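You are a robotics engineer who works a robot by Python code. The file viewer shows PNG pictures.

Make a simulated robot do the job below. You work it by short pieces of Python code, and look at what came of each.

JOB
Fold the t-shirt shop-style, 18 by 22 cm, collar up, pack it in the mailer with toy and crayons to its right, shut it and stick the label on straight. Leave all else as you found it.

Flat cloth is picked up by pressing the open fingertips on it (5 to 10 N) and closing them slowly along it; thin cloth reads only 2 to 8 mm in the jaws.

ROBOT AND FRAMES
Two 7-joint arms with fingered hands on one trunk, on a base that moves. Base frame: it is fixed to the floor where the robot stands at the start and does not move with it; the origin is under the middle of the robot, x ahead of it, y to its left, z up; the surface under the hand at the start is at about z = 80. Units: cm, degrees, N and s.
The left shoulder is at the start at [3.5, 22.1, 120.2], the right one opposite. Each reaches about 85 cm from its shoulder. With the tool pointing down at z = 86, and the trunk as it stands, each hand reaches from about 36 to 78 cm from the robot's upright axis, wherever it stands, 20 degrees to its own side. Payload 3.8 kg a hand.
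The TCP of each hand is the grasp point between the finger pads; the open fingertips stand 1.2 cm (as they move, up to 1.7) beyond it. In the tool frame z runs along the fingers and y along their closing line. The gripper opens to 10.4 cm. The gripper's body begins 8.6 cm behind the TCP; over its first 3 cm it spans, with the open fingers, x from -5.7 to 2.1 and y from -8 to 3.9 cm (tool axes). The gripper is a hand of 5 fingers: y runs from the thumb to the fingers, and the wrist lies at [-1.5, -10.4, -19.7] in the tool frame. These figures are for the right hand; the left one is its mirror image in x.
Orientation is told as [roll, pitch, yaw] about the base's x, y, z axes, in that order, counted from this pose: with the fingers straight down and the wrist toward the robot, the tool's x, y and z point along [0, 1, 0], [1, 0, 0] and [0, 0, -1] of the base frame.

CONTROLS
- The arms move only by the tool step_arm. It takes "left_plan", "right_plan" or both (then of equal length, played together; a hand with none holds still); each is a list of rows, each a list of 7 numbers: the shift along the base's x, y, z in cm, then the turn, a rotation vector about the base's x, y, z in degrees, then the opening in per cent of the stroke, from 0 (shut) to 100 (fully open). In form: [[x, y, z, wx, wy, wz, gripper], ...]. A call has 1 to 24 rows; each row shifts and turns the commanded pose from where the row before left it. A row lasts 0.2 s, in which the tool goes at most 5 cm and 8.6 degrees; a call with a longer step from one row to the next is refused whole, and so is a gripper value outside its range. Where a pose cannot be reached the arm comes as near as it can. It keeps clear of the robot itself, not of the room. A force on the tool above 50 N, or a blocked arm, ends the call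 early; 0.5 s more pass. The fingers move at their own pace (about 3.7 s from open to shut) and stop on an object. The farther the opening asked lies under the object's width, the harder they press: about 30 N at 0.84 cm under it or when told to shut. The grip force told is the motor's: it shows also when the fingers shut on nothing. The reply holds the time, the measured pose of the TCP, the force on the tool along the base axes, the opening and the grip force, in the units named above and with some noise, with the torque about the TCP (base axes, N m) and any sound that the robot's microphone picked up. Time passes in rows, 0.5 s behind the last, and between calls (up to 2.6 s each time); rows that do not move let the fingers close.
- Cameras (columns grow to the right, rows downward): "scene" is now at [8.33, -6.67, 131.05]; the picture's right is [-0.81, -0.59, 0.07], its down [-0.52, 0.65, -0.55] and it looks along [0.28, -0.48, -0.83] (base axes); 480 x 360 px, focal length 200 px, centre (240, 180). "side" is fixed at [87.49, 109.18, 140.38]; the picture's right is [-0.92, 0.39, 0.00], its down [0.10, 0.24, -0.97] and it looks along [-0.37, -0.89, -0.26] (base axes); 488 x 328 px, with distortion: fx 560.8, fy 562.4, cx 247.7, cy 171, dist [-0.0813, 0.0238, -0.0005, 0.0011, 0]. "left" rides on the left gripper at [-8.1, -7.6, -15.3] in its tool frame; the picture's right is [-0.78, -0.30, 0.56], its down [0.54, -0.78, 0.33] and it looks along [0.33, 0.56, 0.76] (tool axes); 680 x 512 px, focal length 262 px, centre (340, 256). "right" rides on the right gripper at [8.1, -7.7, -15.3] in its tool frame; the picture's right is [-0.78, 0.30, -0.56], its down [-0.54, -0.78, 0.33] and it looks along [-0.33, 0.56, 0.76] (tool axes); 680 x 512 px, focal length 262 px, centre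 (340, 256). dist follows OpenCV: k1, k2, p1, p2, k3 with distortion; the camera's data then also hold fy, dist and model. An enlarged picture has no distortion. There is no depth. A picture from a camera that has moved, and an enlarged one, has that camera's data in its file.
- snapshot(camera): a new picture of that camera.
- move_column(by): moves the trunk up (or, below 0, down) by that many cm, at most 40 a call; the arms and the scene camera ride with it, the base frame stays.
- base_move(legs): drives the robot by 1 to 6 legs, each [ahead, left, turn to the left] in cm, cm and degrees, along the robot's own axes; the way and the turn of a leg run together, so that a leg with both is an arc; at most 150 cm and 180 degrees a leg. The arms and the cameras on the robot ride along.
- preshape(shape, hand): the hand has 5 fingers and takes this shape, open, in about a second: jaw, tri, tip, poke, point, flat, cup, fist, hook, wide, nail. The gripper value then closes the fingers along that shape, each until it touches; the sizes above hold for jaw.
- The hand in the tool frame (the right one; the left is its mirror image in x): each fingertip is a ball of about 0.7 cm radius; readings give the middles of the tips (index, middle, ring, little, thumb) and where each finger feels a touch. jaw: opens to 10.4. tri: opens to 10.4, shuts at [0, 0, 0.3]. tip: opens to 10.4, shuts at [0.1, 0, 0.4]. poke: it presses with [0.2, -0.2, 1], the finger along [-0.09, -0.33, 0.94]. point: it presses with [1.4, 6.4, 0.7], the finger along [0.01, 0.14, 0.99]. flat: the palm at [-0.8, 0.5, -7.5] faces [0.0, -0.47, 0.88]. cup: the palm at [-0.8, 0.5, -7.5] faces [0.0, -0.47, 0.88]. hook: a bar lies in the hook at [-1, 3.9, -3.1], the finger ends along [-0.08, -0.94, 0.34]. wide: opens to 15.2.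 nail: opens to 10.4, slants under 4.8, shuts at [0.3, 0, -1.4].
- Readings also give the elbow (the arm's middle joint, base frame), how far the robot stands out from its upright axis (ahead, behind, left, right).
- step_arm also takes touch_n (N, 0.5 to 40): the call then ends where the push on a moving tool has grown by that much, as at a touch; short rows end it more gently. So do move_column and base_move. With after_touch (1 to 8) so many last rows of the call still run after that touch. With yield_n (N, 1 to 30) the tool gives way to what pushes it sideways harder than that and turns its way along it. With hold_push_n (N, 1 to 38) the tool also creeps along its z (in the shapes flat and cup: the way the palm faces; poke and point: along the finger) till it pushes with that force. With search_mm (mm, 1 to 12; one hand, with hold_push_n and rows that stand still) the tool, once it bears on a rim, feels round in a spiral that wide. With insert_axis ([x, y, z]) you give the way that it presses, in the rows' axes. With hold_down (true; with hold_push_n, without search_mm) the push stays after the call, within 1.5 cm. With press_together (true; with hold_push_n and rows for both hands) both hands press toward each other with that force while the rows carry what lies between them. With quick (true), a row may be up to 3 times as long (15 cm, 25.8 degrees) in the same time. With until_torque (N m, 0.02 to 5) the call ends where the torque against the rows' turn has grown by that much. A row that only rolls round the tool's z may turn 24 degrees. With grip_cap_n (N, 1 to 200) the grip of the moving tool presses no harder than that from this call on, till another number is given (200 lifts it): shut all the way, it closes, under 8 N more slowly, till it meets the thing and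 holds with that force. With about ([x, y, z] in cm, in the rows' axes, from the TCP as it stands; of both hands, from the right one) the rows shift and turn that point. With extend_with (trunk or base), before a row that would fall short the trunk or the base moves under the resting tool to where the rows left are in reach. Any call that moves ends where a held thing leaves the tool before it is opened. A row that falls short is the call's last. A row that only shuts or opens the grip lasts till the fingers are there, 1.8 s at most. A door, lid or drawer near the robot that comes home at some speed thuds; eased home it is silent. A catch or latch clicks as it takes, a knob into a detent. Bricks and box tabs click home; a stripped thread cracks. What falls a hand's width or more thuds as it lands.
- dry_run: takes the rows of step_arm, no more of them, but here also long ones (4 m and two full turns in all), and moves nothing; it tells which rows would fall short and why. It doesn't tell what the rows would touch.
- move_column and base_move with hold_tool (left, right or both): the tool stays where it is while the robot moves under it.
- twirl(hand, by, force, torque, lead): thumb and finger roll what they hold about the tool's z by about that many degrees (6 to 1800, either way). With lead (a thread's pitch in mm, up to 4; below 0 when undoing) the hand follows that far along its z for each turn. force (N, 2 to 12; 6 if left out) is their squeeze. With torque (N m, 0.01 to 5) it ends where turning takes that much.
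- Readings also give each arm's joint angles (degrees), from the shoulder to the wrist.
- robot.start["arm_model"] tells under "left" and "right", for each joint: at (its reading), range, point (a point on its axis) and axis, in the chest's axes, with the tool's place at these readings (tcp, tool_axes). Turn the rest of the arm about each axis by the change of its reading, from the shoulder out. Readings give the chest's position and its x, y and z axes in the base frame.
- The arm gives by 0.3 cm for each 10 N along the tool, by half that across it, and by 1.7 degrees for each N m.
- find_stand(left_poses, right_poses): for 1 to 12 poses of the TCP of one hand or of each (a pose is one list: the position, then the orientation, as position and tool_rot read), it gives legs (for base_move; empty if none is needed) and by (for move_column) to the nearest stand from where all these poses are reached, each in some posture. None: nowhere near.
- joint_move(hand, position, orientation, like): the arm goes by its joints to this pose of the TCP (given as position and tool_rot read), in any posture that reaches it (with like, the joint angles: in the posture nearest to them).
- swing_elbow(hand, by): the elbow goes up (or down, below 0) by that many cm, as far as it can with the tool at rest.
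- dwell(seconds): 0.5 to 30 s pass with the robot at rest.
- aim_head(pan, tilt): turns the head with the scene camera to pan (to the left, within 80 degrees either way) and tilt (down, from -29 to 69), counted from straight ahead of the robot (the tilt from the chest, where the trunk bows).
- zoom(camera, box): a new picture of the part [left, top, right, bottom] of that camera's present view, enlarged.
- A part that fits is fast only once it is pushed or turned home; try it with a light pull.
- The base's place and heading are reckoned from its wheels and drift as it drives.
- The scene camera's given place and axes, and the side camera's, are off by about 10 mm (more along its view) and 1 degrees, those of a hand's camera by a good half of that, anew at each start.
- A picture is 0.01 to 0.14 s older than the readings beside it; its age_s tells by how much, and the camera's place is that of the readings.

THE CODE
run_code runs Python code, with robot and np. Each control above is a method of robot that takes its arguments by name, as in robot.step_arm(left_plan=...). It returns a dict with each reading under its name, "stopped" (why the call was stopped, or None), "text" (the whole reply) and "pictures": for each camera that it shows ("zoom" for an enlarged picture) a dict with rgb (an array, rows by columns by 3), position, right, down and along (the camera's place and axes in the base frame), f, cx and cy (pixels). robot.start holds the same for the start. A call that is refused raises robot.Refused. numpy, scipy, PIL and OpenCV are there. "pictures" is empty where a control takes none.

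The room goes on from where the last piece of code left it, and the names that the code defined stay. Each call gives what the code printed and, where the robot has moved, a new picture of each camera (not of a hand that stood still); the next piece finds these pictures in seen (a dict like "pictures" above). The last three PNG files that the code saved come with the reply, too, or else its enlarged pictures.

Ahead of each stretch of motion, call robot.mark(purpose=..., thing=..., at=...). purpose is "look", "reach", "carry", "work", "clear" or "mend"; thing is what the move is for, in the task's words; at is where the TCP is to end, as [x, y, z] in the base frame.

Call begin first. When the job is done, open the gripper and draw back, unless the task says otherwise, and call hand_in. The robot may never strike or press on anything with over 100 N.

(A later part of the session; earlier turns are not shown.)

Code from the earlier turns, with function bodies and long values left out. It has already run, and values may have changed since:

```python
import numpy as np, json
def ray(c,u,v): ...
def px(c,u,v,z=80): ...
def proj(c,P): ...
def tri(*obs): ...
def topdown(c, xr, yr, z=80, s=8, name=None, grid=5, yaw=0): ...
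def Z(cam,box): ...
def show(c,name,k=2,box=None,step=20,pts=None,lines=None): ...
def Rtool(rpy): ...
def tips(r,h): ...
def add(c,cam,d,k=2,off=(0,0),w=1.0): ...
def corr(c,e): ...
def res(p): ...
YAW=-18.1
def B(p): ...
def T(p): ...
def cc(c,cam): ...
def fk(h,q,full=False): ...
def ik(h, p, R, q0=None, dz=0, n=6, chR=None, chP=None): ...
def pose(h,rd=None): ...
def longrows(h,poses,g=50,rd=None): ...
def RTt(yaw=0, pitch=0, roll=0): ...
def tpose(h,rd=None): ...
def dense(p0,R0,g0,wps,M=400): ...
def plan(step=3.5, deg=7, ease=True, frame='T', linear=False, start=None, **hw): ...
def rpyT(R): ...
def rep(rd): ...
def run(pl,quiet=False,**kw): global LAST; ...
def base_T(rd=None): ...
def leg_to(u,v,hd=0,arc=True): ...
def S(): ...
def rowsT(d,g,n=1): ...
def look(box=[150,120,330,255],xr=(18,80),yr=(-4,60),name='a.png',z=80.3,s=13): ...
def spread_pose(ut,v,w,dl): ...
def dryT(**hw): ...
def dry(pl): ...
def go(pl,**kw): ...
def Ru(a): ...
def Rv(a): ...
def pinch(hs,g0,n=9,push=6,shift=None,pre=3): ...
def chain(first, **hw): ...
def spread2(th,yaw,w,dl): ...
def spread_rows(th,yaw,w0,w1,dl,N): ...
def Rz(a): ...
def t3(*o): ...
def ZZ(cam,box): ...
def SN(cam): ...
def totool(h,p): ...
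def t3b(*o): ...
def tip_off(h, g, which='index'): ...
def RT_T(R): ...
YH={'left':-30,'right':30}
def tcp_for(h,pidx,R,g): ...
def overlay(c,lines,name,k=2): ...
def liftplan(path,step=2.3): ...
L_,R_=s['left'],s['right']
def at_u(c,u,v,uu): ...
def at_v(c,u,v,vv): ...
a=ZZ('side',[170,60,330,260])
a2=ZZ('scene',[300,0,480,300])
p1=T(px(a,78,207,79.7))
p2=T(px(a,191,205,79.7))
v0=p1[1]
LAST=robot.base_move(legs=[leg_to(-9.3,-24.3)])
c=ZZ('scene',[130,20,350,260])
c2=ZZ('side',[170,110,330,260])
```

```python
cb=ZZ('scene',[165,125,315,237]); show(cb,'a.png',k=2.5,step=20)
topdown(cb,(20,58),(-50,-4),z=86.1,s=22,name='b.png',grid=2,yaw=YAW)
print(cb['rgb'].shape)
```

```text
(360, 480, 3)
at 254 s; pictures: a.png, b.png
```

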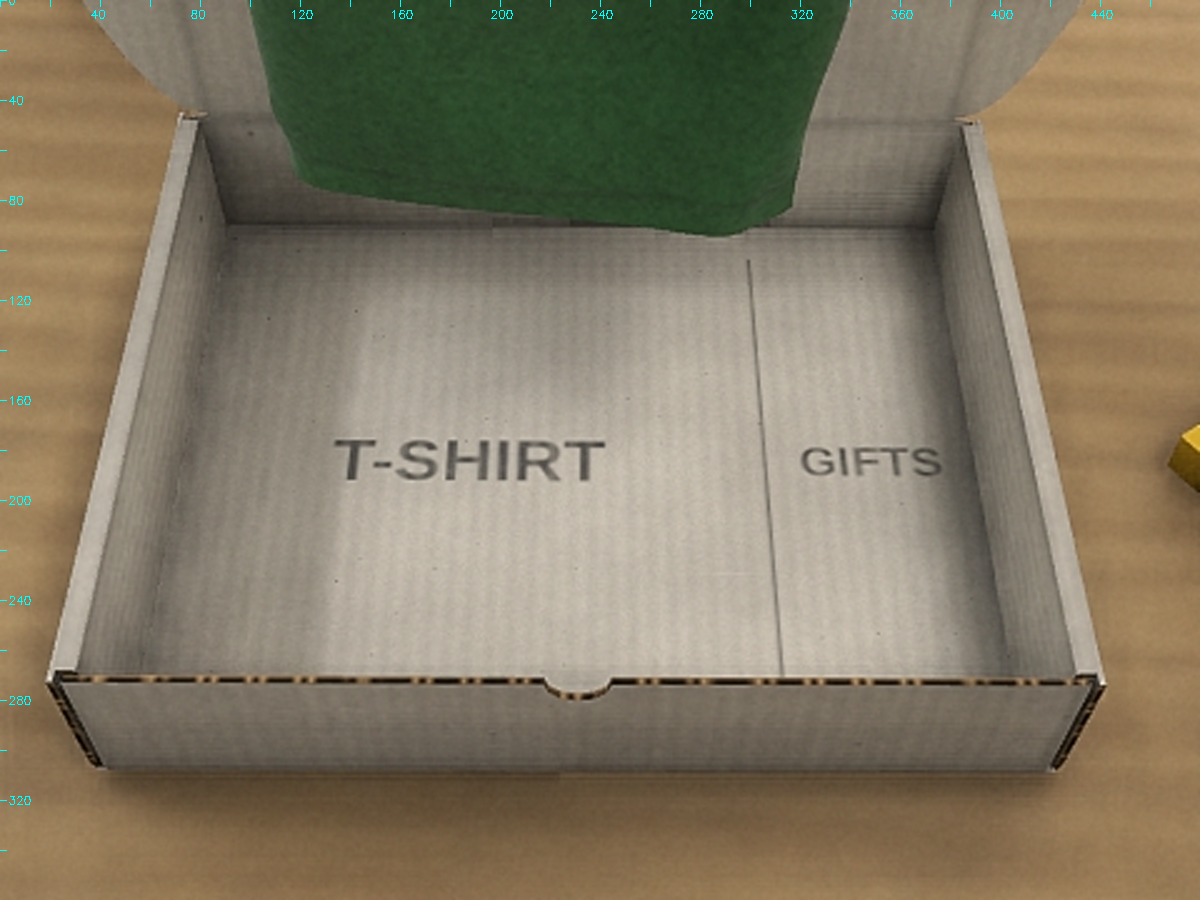

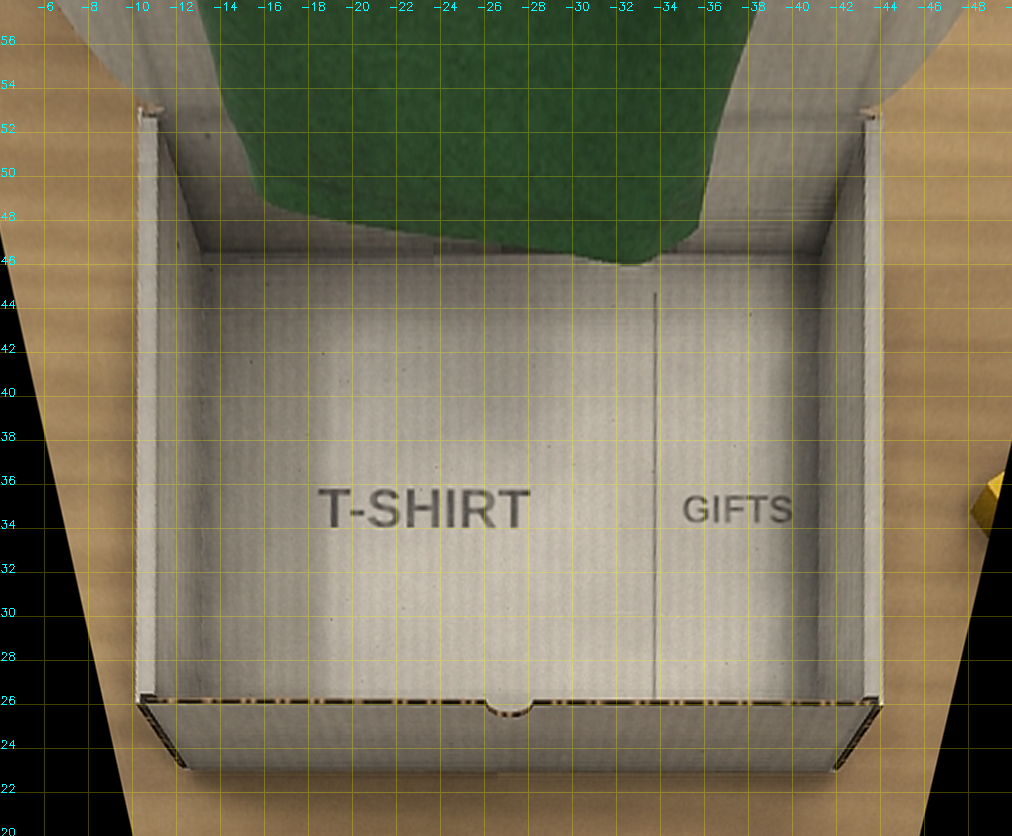

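```python
print('hemL',at_v(c2,198,197,-17),'hemR?',at_v(c2,184,158,-33),'collarL',at_v(c2,150,153,-21.4),'lid',at_v(c2,130,150,-27),at_v(c2,130,150,-11))
print(t3((c2,198,197),(cb,124,74)), t3((c2,184,158),(cb,316,83)), t3((c2,184,158),(cb,290,94)))
VL,VR=-17.55,-29.15
path=[(44,104,-40),(44.5,101.3,-40),(42.6,98.6,-36),(41.5,94,-28),(36.5,88.7,-15),(32.3,84.0,0),(31.8,82.8,0)]
r=dryT(**{h:[([u,{'left':VL,'right':VR}[h],z],RTt(YH[h],p)) for u,z,p in path] for h in YH}); print(r)
```

```text
hemL [ 43.92 -17.    91.6 ] hemR? [ 45.22 -33.    92.04] collarL [ 49.84 -21.4   96.23] lid [ 52.5  -27.    95.08] [ 52.16 -11.    99.68]
(array([ 43.72, -17.52,  91.24]), array([0.25, 0.25])) (array([ 44.47, -35.22,  90.56]), array([1.05, 1.05])) (array([ 43.98, -32.96,  90.66]), array([1.81, 1.81]))
every row is in reach
at 256 s; pictures: scene, side
```

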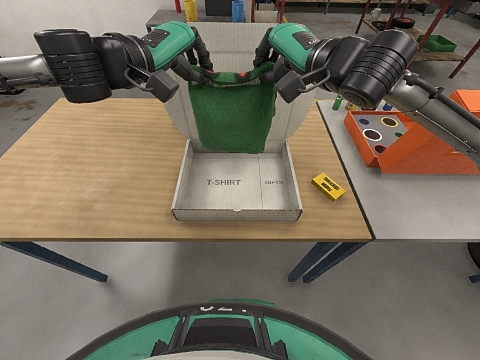

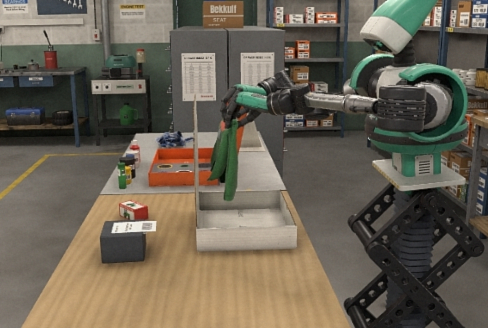

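```python
robot.mark(purpose='carry',thing='t-shirt',at=B([41.8,-23.3,97]).tolist())
pl=liftplan([(44.8,105.5,-40),(45.2,102.2,-40),(43.5,100.3,-40),(42.0,98.2,-38),(41.7,96.8,-36)],step=1.5); print(len(pl['left_plan']))
go(pl)
c=ZZ('scene',[165,115,315,227]); show(c,'a.png',k=2)
c2=ZZ('side',[180,150,310,260]); show(c2,'b.png',k=2)
```

```text
13
13 rows: every row is in reach
  left T [ 41.68 -17.63  96.71] rpy [ -0.  -36.3 -29.9] F [-0.22  0.03 -0.7 ] w 0.0 gf 29.1
  right T [ 41.69 -29.18  96.76] rpy [  0.3 -36.   29.8] F [ 24.73  10.92 -21.8 ] w 0.37 gf 29.6
  t 258.7 stopped None ["left joints allow a turn about the tool's z of: [310.0, -130.0]", "right joints allow a turn about the tool's z of: [120.0, -40.0]"]
at 259 s; pictures: scene, right, left, side, a.png, b.png
```

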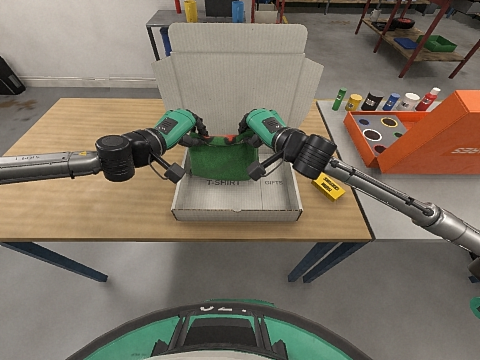

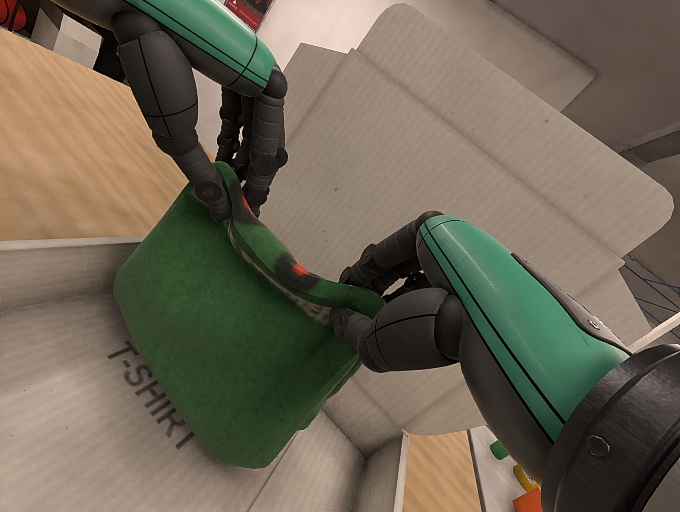

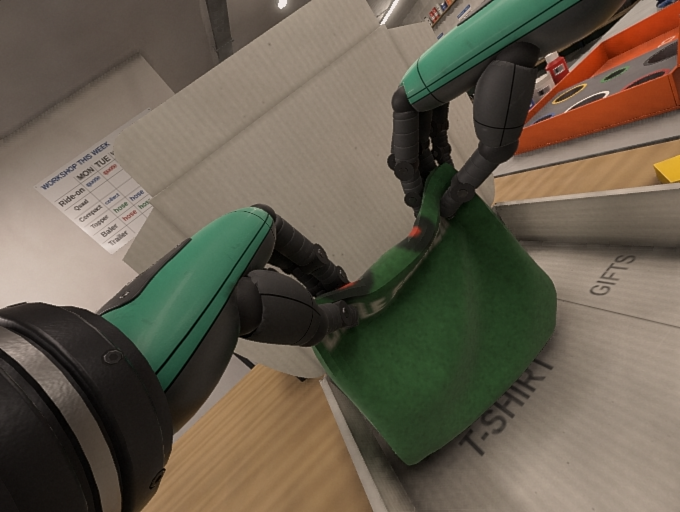

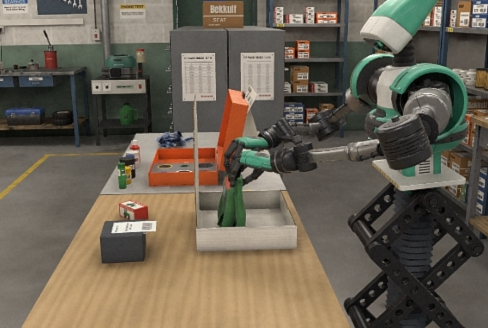

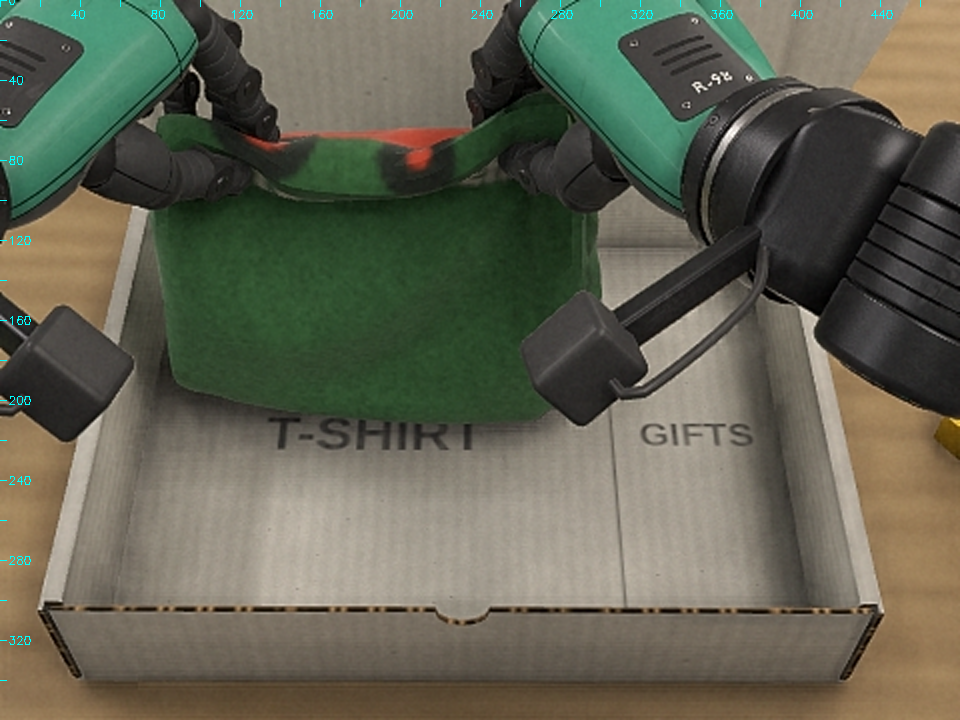

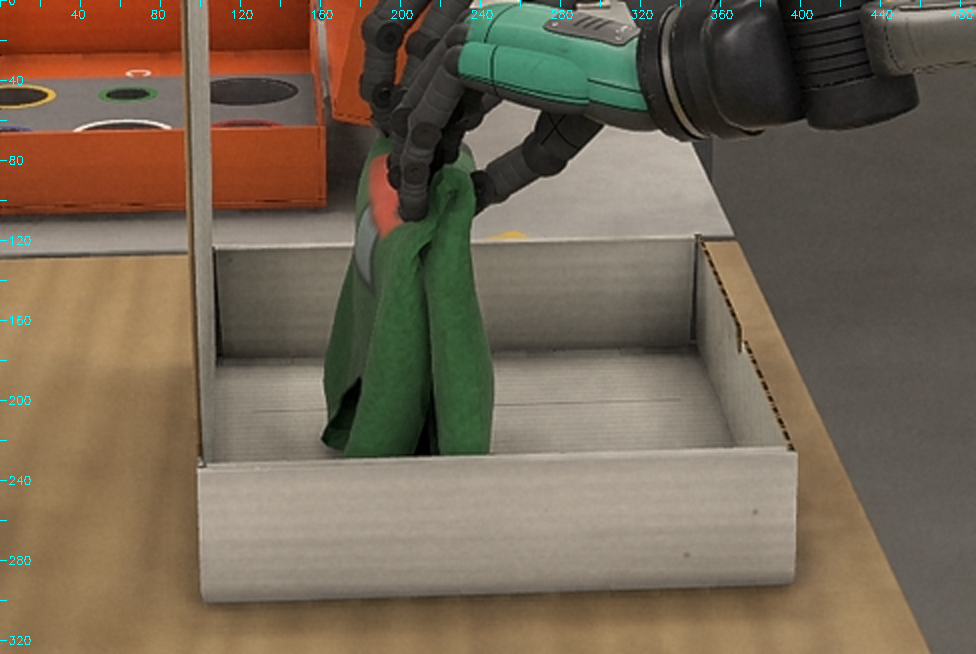

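```python
print(LAST['text'])
d=robot.dwell(seconds=0.5)
print(d['right_ft_force'],d['right_torque'],d['left_ft_force'])
a=ZZ('scene',[230,100,370,205]); show(a,'a.png',k=2)
a=ZZ('side',[220,90,380,200]); show(a,'b.png',k=2)
```

```text
t: 258.7
left_position: [34.14, -29.71, 96.71]
left_tool_rot: [0.0, -36.3, -48.0]
left_ft_force: [-0.2, 0.1, -0.7]
left_torque: [-0.12, -0.07, -0.02]
left_grip_width: 0.0
left_grip_force: 29.1
left_shape: jaw
left_fingertips: [[-0.59, 0.89, 0.61], [1.0, 0.63, 0.58], [2.83, 0.05, 0.0], [4.19, 0.11, -1.16], [-0.02, -1.03, 0.41]]
left_joint angles: [81.9, 64.4, -101.9, 125.6, -11.9, -34.1, 93.1]
left_elbow: [15.48, 16.98, 116.2]
right_position: [30.56, -40.69, 96.76]
right_tool_rot: [0.3, -36.0, 11.7]
right_ft_force: [26.9, 2.7, -21.8]
right_torque: [-0.06, 0.07, -0.03]
right_grip_width: 0.37
right_grip_force: 29.6
right_shape: jaw
right_fingertips: [[0.52, 1.18, 0.47], [-1.23, 0.97, 0.41], [-2.78, 0.35, 0.05], [-4.32, 0.51, -1.18], [0.06, -0.5, 0.12]]
right_joint angles: [38.7, 46.2, -54.9, 122.4, 5.5, -39.8, 51.0]
right_elbow: [-14.6, -66.41, 102.92]
left joints allow a turn about the tool's z of: [310.0, -130.0]
right joints allow a turn about the tool's z of: [120.0, -40.0]
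trunk travel left (down, up): [-27.6, 18.0]
robot x, y, heading: [-17.18, -21.7, -19.1]
stands out: [55.0, 39.0, 54.0, 49.0]
chest position: [-17.62, -21.44, 120.56]
chest axes: [[0.9415, -0.3258, -0.086], [0.327, 0.945, -0.0001], [0.0813, -0.0281, 0.9963]]
head pan, tilt: [-0.1, 48.0]
[0.1, 0.7, -0.3] [-0.02, 0.01, -0.02] [-0.1, 0.2, -0.8]
at 260 s; pictures: scene, side, a.png, b.png
```

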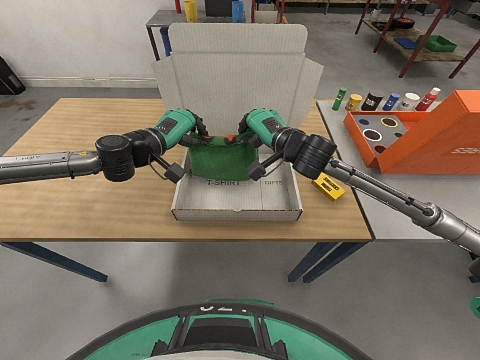

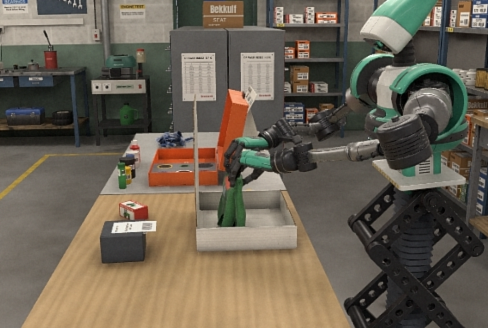

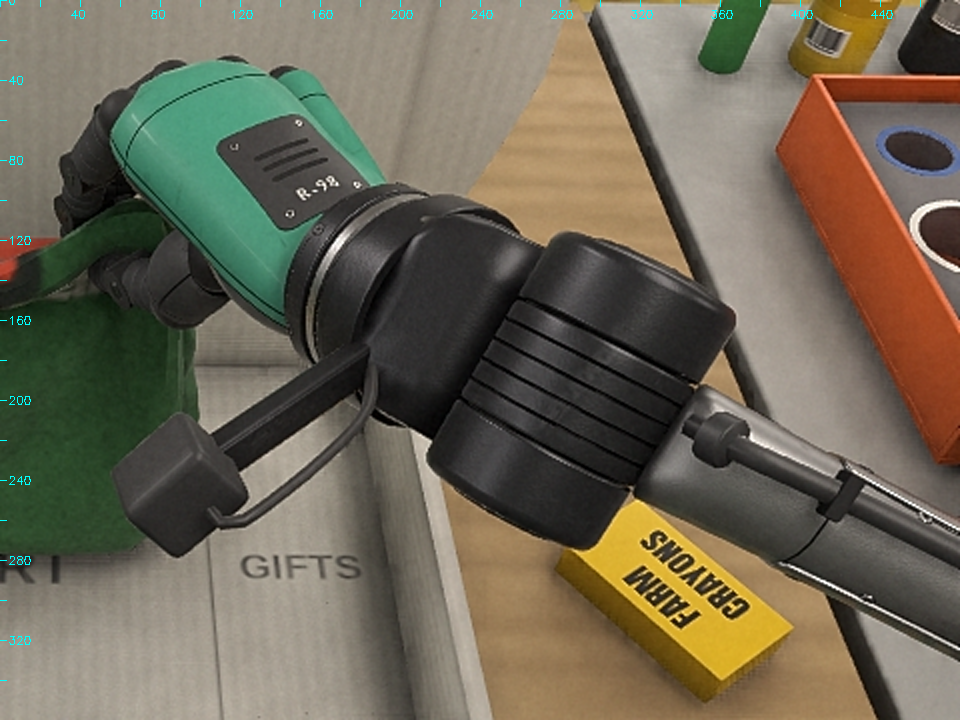

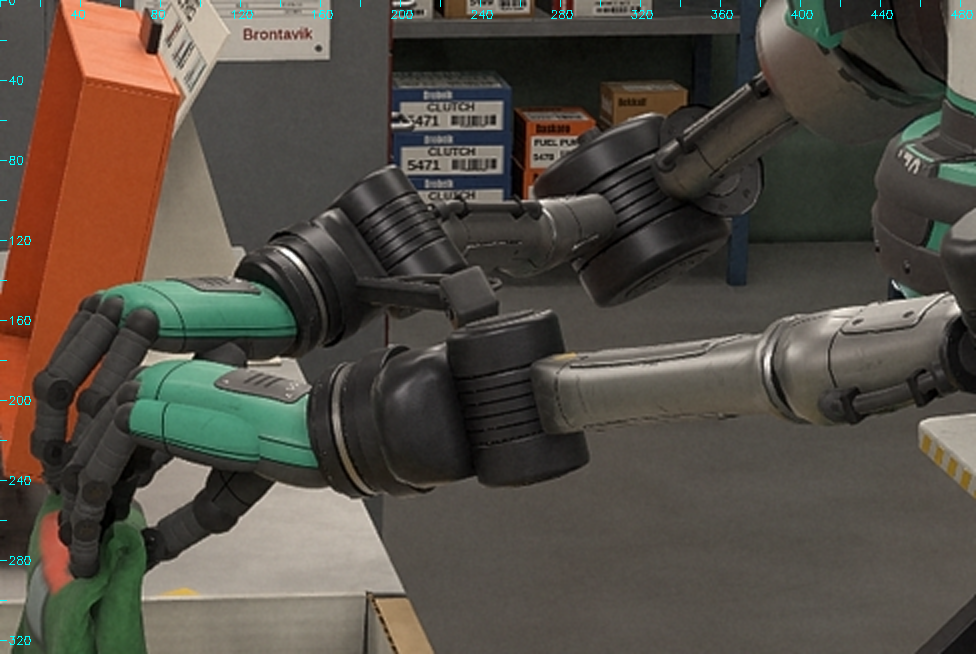

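```python
print('belly before',at_v(c2,246,200,-15),[np.round(T(px(c,u,v,81.0)),1) for u,v in [(90,194),(160,207),(235,211)]])
pl=liftplan([(42.2,93.7,-30)],step=1.0); print(len(pl['left_plan']))
go(pl)
c=ZZ('scene',[165,115,315,227]); show(c,'a.png',k=2)
c2=ZZ('side',[180,150,310,260]); show(c2,'b.png',k=2)
```

```text
belly before [ 39.46 -15.    87.25] [array([ 41.4, -12.9,  81. ]), array([ 39.8, -20.1,  81. ]), array([ 39.3, -27.5,  81. ])]
5
5 rows: every row is in reach
  left T [ 42.25 -17.53  93.82] rpy [  0.2 -29.7 -30.1] F [-0.13 -0.25 -0.4 ] w 0.0 gf 30.0
  right T [ 42.15 -29.18  93.76] rpy [ -0.4 -30.   30.3] F [-0.18  0.89 -0.1 ] w 0.28 gf 29.6
  t 261.2 stopped None ["left joints allow a turn about the tool's z of: [310.0, -130.0]", "right joints allow a turn about the tool's z of: [120.0, -40.0]"]
at 261 s; pictures: scene, right, left, side, a.png, b.png
```

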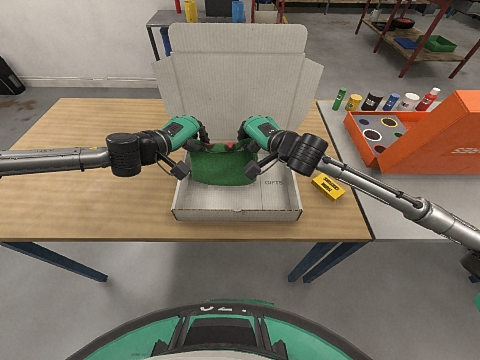

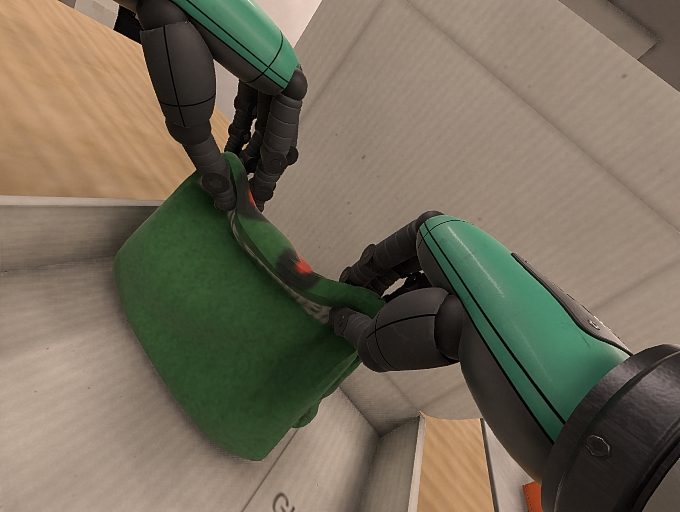

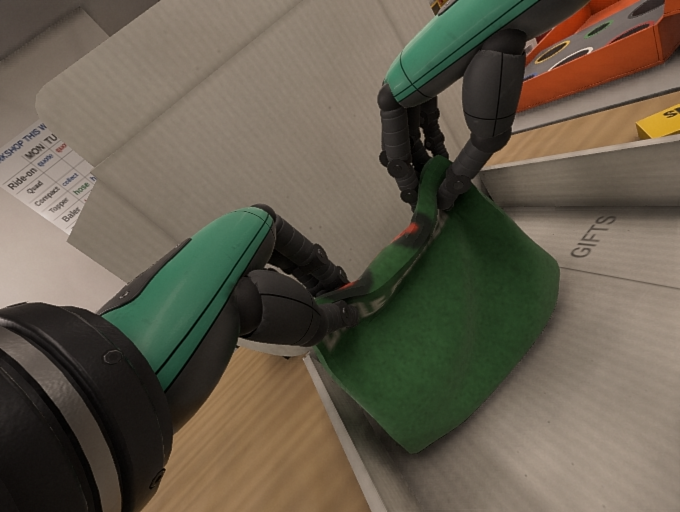

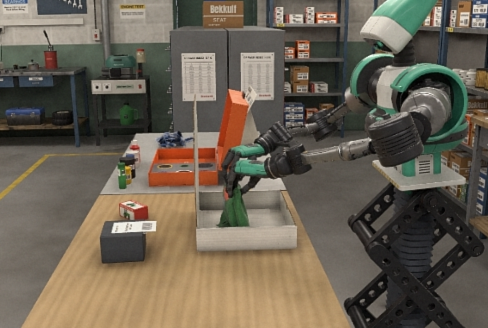

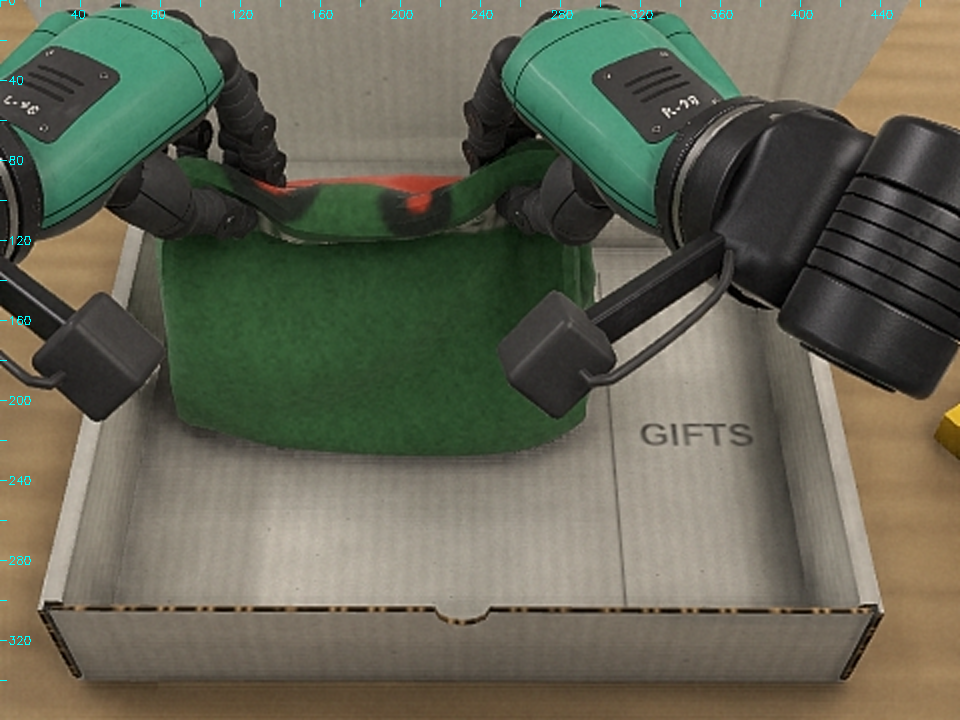

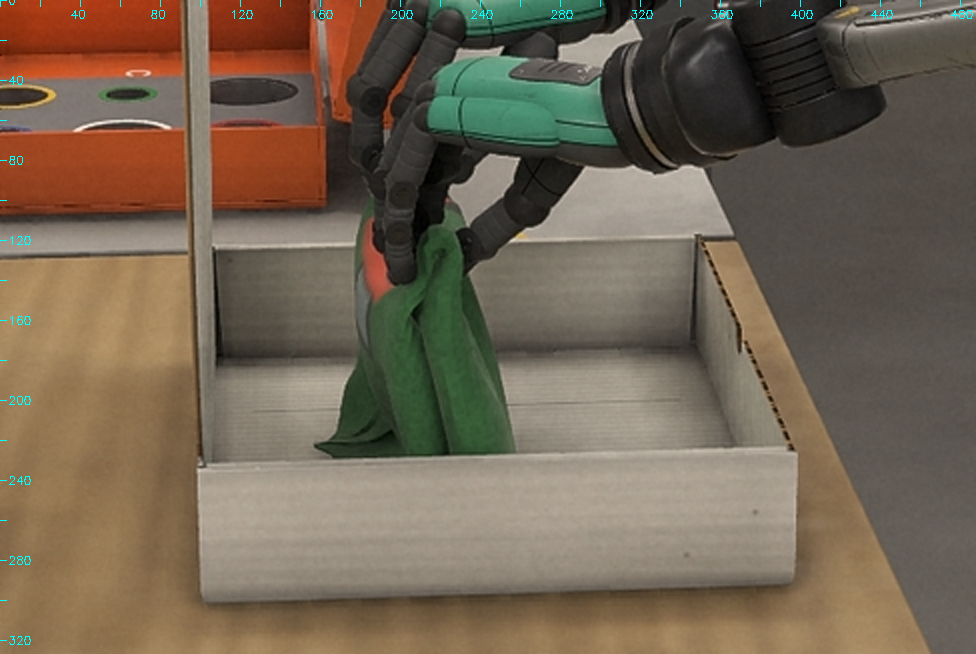

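```python
print('collar tip R',at_v(c2,157,222,-28.5))
robot.mark(purpose='carry',thing='t-shirt',at=B([28,-23.3,88.9]).tolist())
pl=liftplan([(36,93.2,-28),(31.5,91,-24),(28,88.9,-20)],step=1.6); print(len(pl['left_plan']))
go(pl)
c=ZZ('scene',[165,125,315,237]); show(c,'a.png',k=2)
c2=ZZ('side',[185,160,315,265]); show(c2,'b.png',k=2)
```

```text
collar tip R [ 47.54 -28.5   80.23]
11
11 rows: every row is in reach
  left T [ 27.93 -17.54  88.84] rpy [ -0.1 -20.  -29.9] F [ 0.06 -0.51 -0.4 ] w 0.0 gf 30.2
  right T [ 27.99 -29.11  88.85] rpy [  0.1 -20.1  30. ] F [ 0.01  0.95 -0.3 ] w 0.27 gf 30.3
  t 264.1 stopped None ["left joints allow a turn about the tool's z of: [50.0, -100.0]", "right joints allow a turn about the tool's z of: [100.0, -310.0]"]
at 264 s; pictures: scene, right, left, side, a.png, b.png
```

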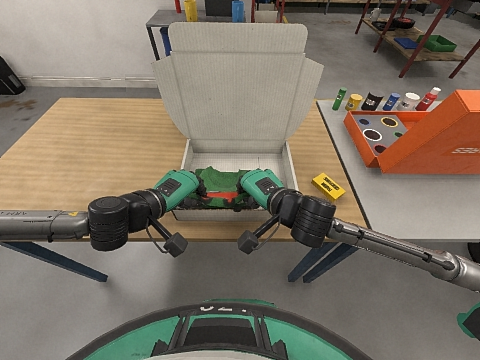

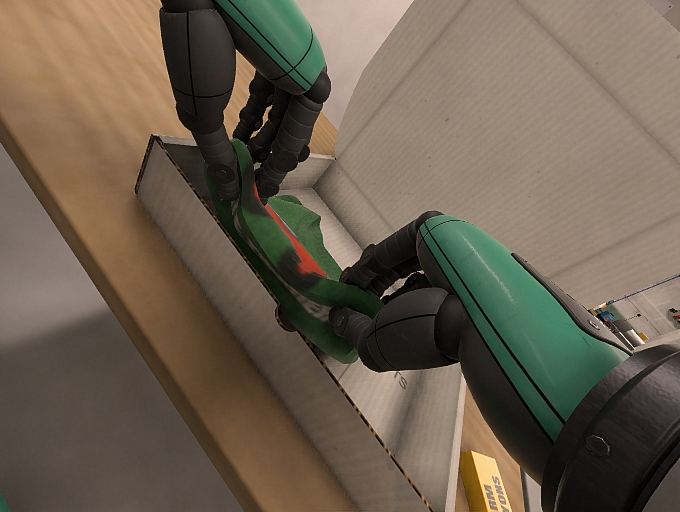

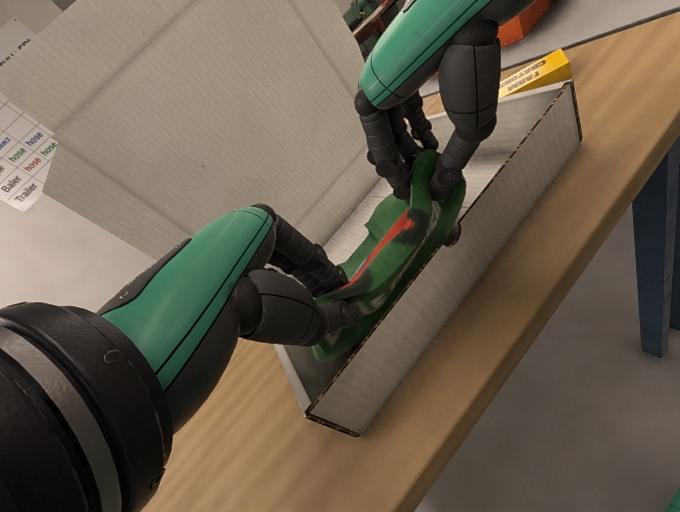

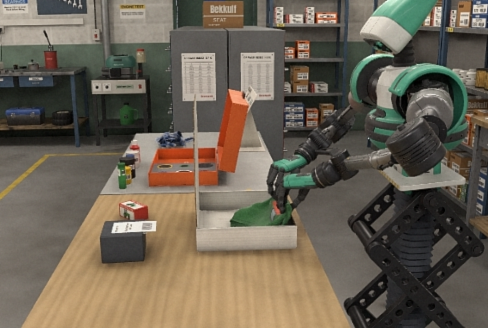

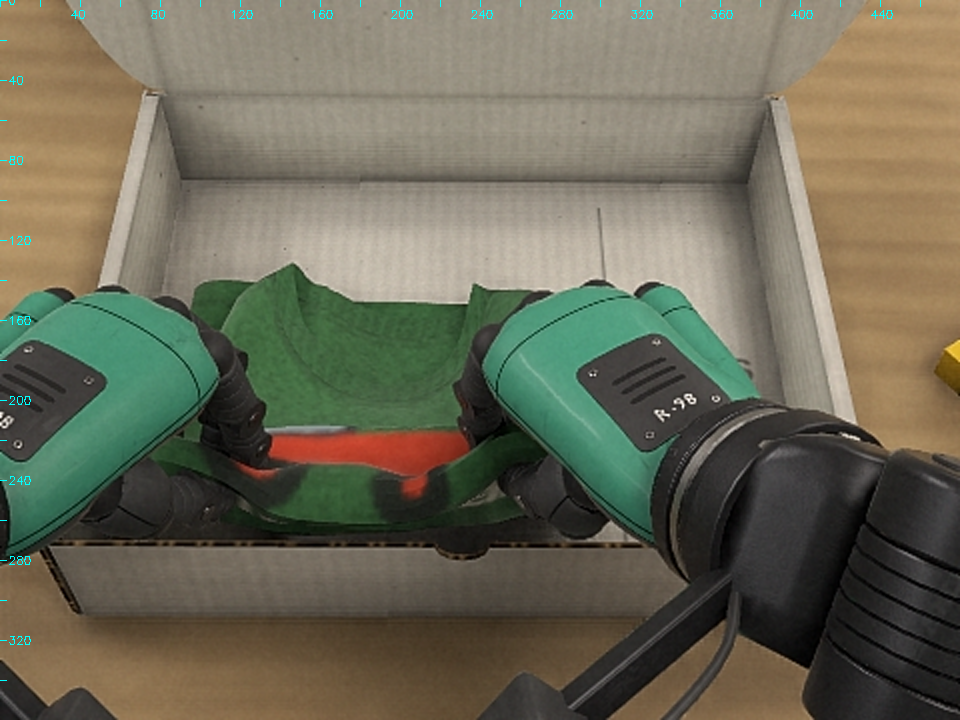

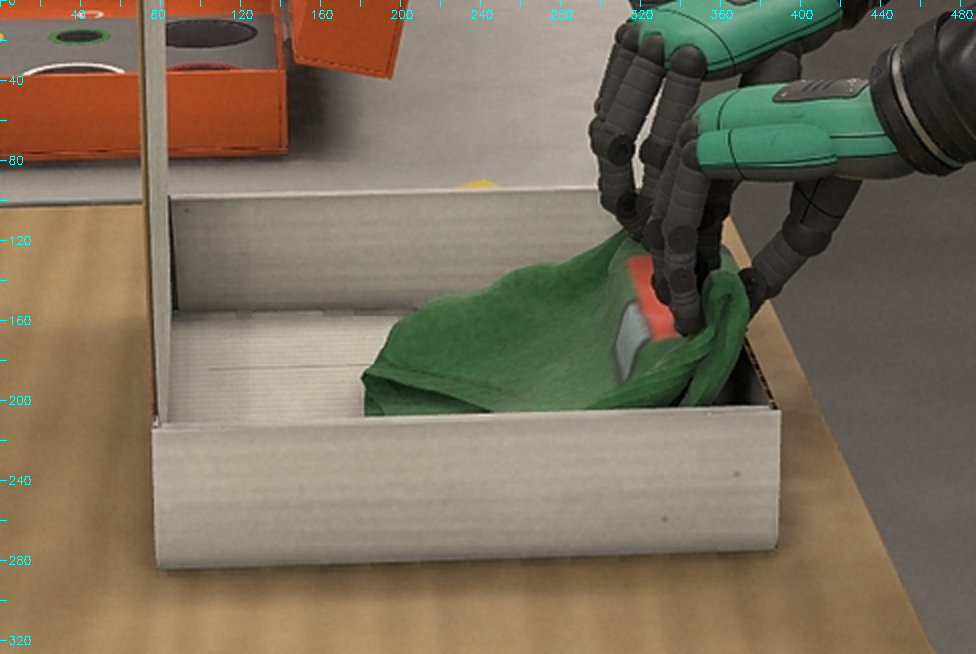

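```python
print([np.round(T(px(c,u,v,80.6)),1) for u,v in [(100,141),(200,151),(265,145)]])
robot.mark(purpose='clear',thing='t-shirt',at=B([28,-23.3,93]).tolist())
rows=rowsT([0,0,0],14,1)+rowsT([0,0,0],27,1)+rowsT([-0.2,0,0.7],27,1)+rowsT([-0.3,0,1.3],27,1)+rowsT([0,0,1.4],27,1)+rowsT([0.5,0,0.8],27,1)
go({'left_plan':rows,'right_plan':rows})
c=ZZ('scene',[165,125,315,237]); show(c,'a.png',k=2)
c2=ZZ('side',[185,160,315,265]); show(c2,'b.png',k=2)
```

```text
[array([ 44.5, -13.5,  80.6]), array([ 43.2, -23.9,  80.6]), array([ 44. , -30.7,  80.6])]
6 rows: left hand would fall short: row 4, 5 (row 4: joint 4 at its end (1 is at the shoulder); short by 0.6 cm and 0.0 degrees; the last pose is in reach with the trunk moved by 5.0 cm; with extend_with the robot looks for a place from which the rows are in reach)
Traceback (most recent call last):
  File "code114", line 4, in <module>
    go({'left_plan':rows,'right_plan':rows})
    ~~^^^^^^^^^^^^^^^^^^^^^^^^^^^^^^^^^^^^^^
  File "code40", line 16, in go
    assert dry(pl),'not run'
           ~~~^^^^
AssertionError: not run
at 264 s; pictures: scene, side
```

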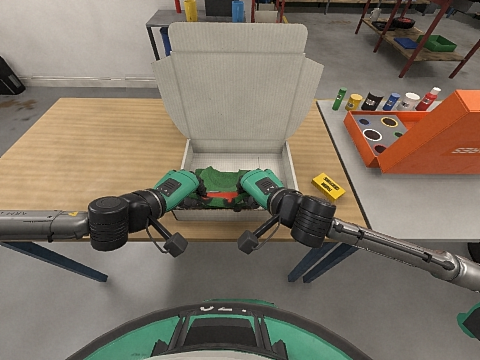

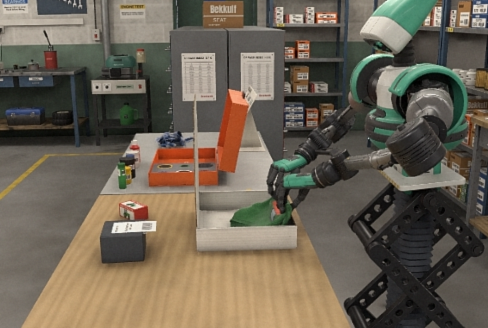

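```python
first={h+'_plan':rowsT([0,0,0],14,1)+rowsT([0,0,0],27,1) for h in YH}
wp={h:[([27.9,{'left':VL,'right':VR}[h],90.6],RTt(YH[h],-15),27),([28.4,{'left':VL,'right':VR}[h],92.6],RTt(YH[h],-8),27)] for h in YH}
p2=plan(left=wp['left'],right=wp['right'],step=1.1)
pl={k:first[k]+p2[k] for k in first}
go(pl)
c=ZZ('scene',[165,125,315,237]); show(c,'a.png',k=2)
c2=ZZ('side',[185,160,315,265]); show(c2,'b.png',k=2)
```

```text
7 rows: every row is in reach
  left T [ 28.39 -17.59  92.6 ] rpy [ -0.1  -8.  -30.4] F [-0.13 -0.25 -0.5 ] w 2.78 gf 0.0
  right T [ 28.41 -29.23  92.62] rpy [-0.2 -8.  30. ] F [-0.29 -0.09 -0.9 ] w 2.82 gf 0.1
  t 267.0 stopped None ["left joints allow a turn about the tool's z of: [40.0, -100.0]", "right joints allow a turn about the tool's z of: [50.0, -230.0]"]
at 267 s; pictures: scene, right, left, side, a.png, b.png
```

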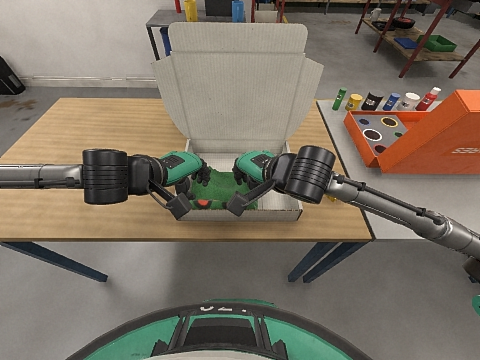

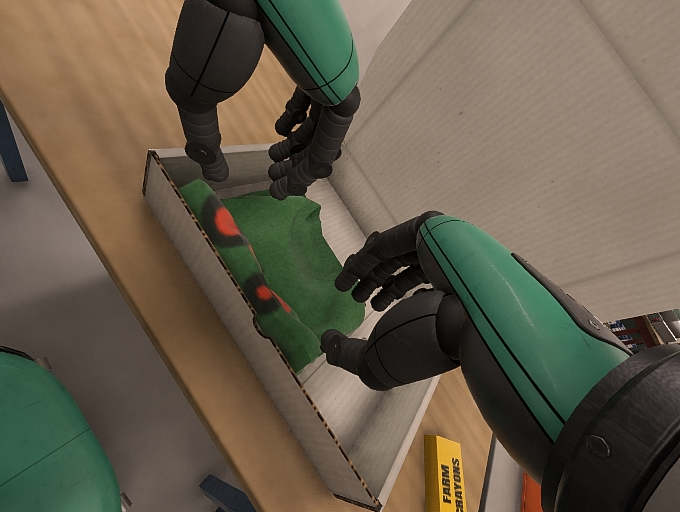

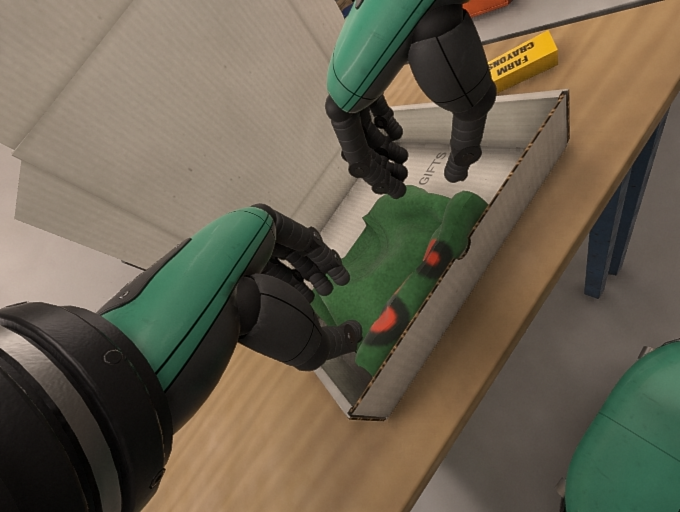

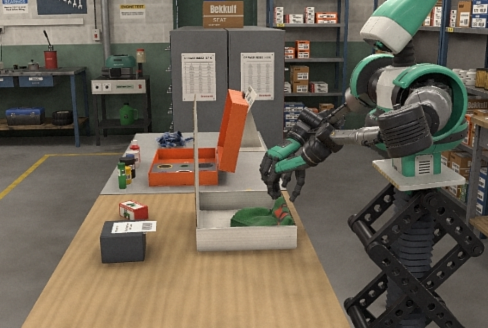

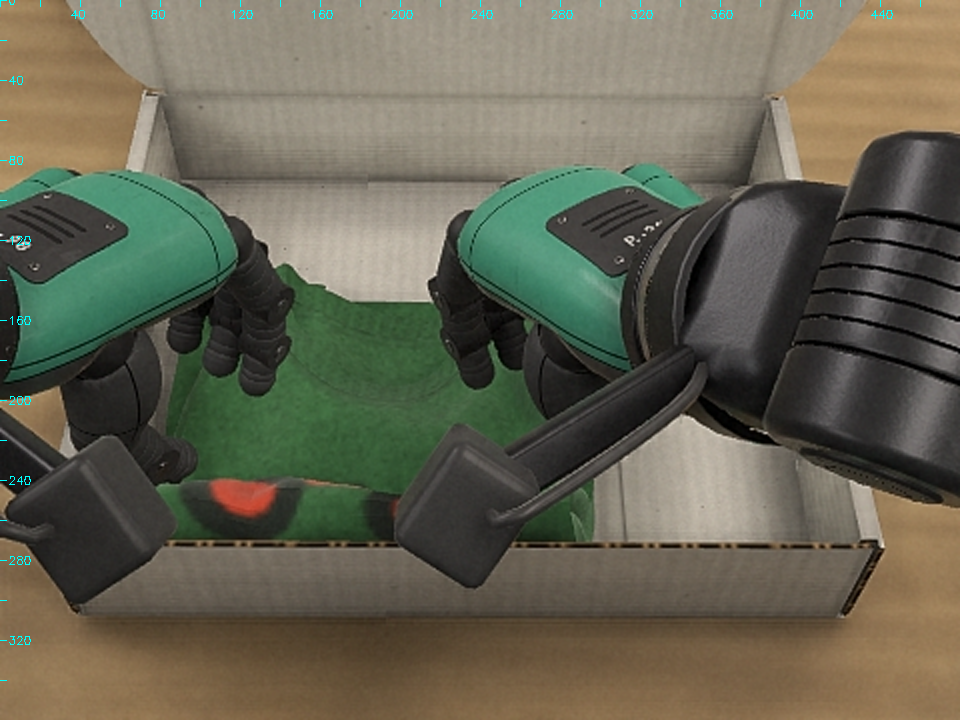

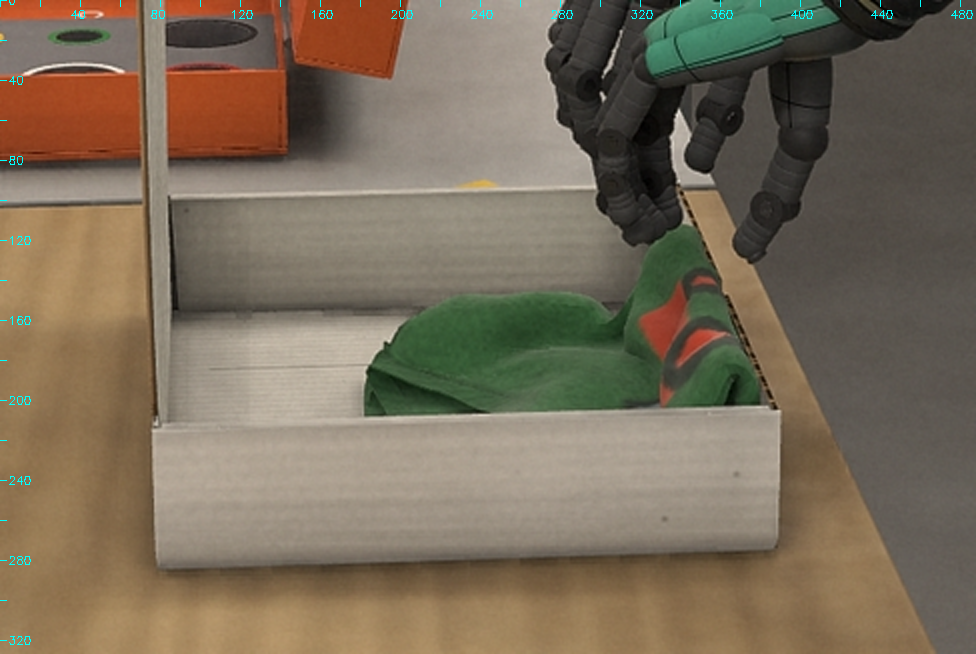

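```python
robot.mark(purpose='reach',thing='t-shirt',at=B([37.5,-23.4,82.4]).tolist())
VV={'left':-17.6,'right':-29.0}
wp={h:[([34.5,VV[h],90.5],RTt(YH[h],-3),22),([37.3,VV[h],86],RTt(YH[h],0),22),([37.5,VV[h],82.5],RTt(YH[h],0),22)] for h in YH}
go(plan(left=wp['left'],right=wp['right'],step=2.0))
robot.mark(purpose='work',thing='t-shirt',at=B([44.5,-23.4,81.8]).tolist())
rows=rowsT([0,0,-0.3],22,1)+rowsT([0,0,0],22,3)
for d in [0.3,0.6,0.9,1.0,1.0,1.0,0.9,0.7,0.4]: rows+=rowsT([d,0,0],22,1)
go({'left_plan':rows,'right_plan':rows},hold_push_n=3)
c=ZZ('scene',[165,125,315,237]); show(c,'a.png',k=2)
c2=ZZ('side',[185,160,315,265]); show(c2,'b.png',k=2)
```

```text
9 rows: every row is in reach
  left T [ 37.52 -17.58  82.51] rpy [  0.2   0.1 -29.7] F [-0.13  0.06  0.1 ] w 2.27 gf 0.0
  right T [ 37.47 -28.96  82.48] rpy [ 0.2  0.2 29.9] F [0.03 0.22 0.2 ] w 2.32 gf 0.1
  t 269.4 stopped None ["left joints allow a turn about the tool's z of: [20.0, -140.0]", "right joints allow a turn about the tool's z of: [90.0, -190.0]"]
13 rows: every row is in reach
  left T [ 44.29 -17.56  82.11] rpy [  0.2   0.  -29.7] F [-1.68 -0.02  2.2 ] w 2.22 gf 0.0
  right T [ 44.22 -28.99  81.88] rpy [ 0.2  0.2 29.9] F [-1.61 -0.21  2.3 ] w 2.54 gf 6.8
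  t 272.7 stopped None ["left joints allow a turn about the tool's z of: [10.0, -150.0]", "right joints allow a turn about the tool's z of: [130.0, -90.0]"]
at 273 s; pictures: scene, right, left, side, a.png, b.png
```

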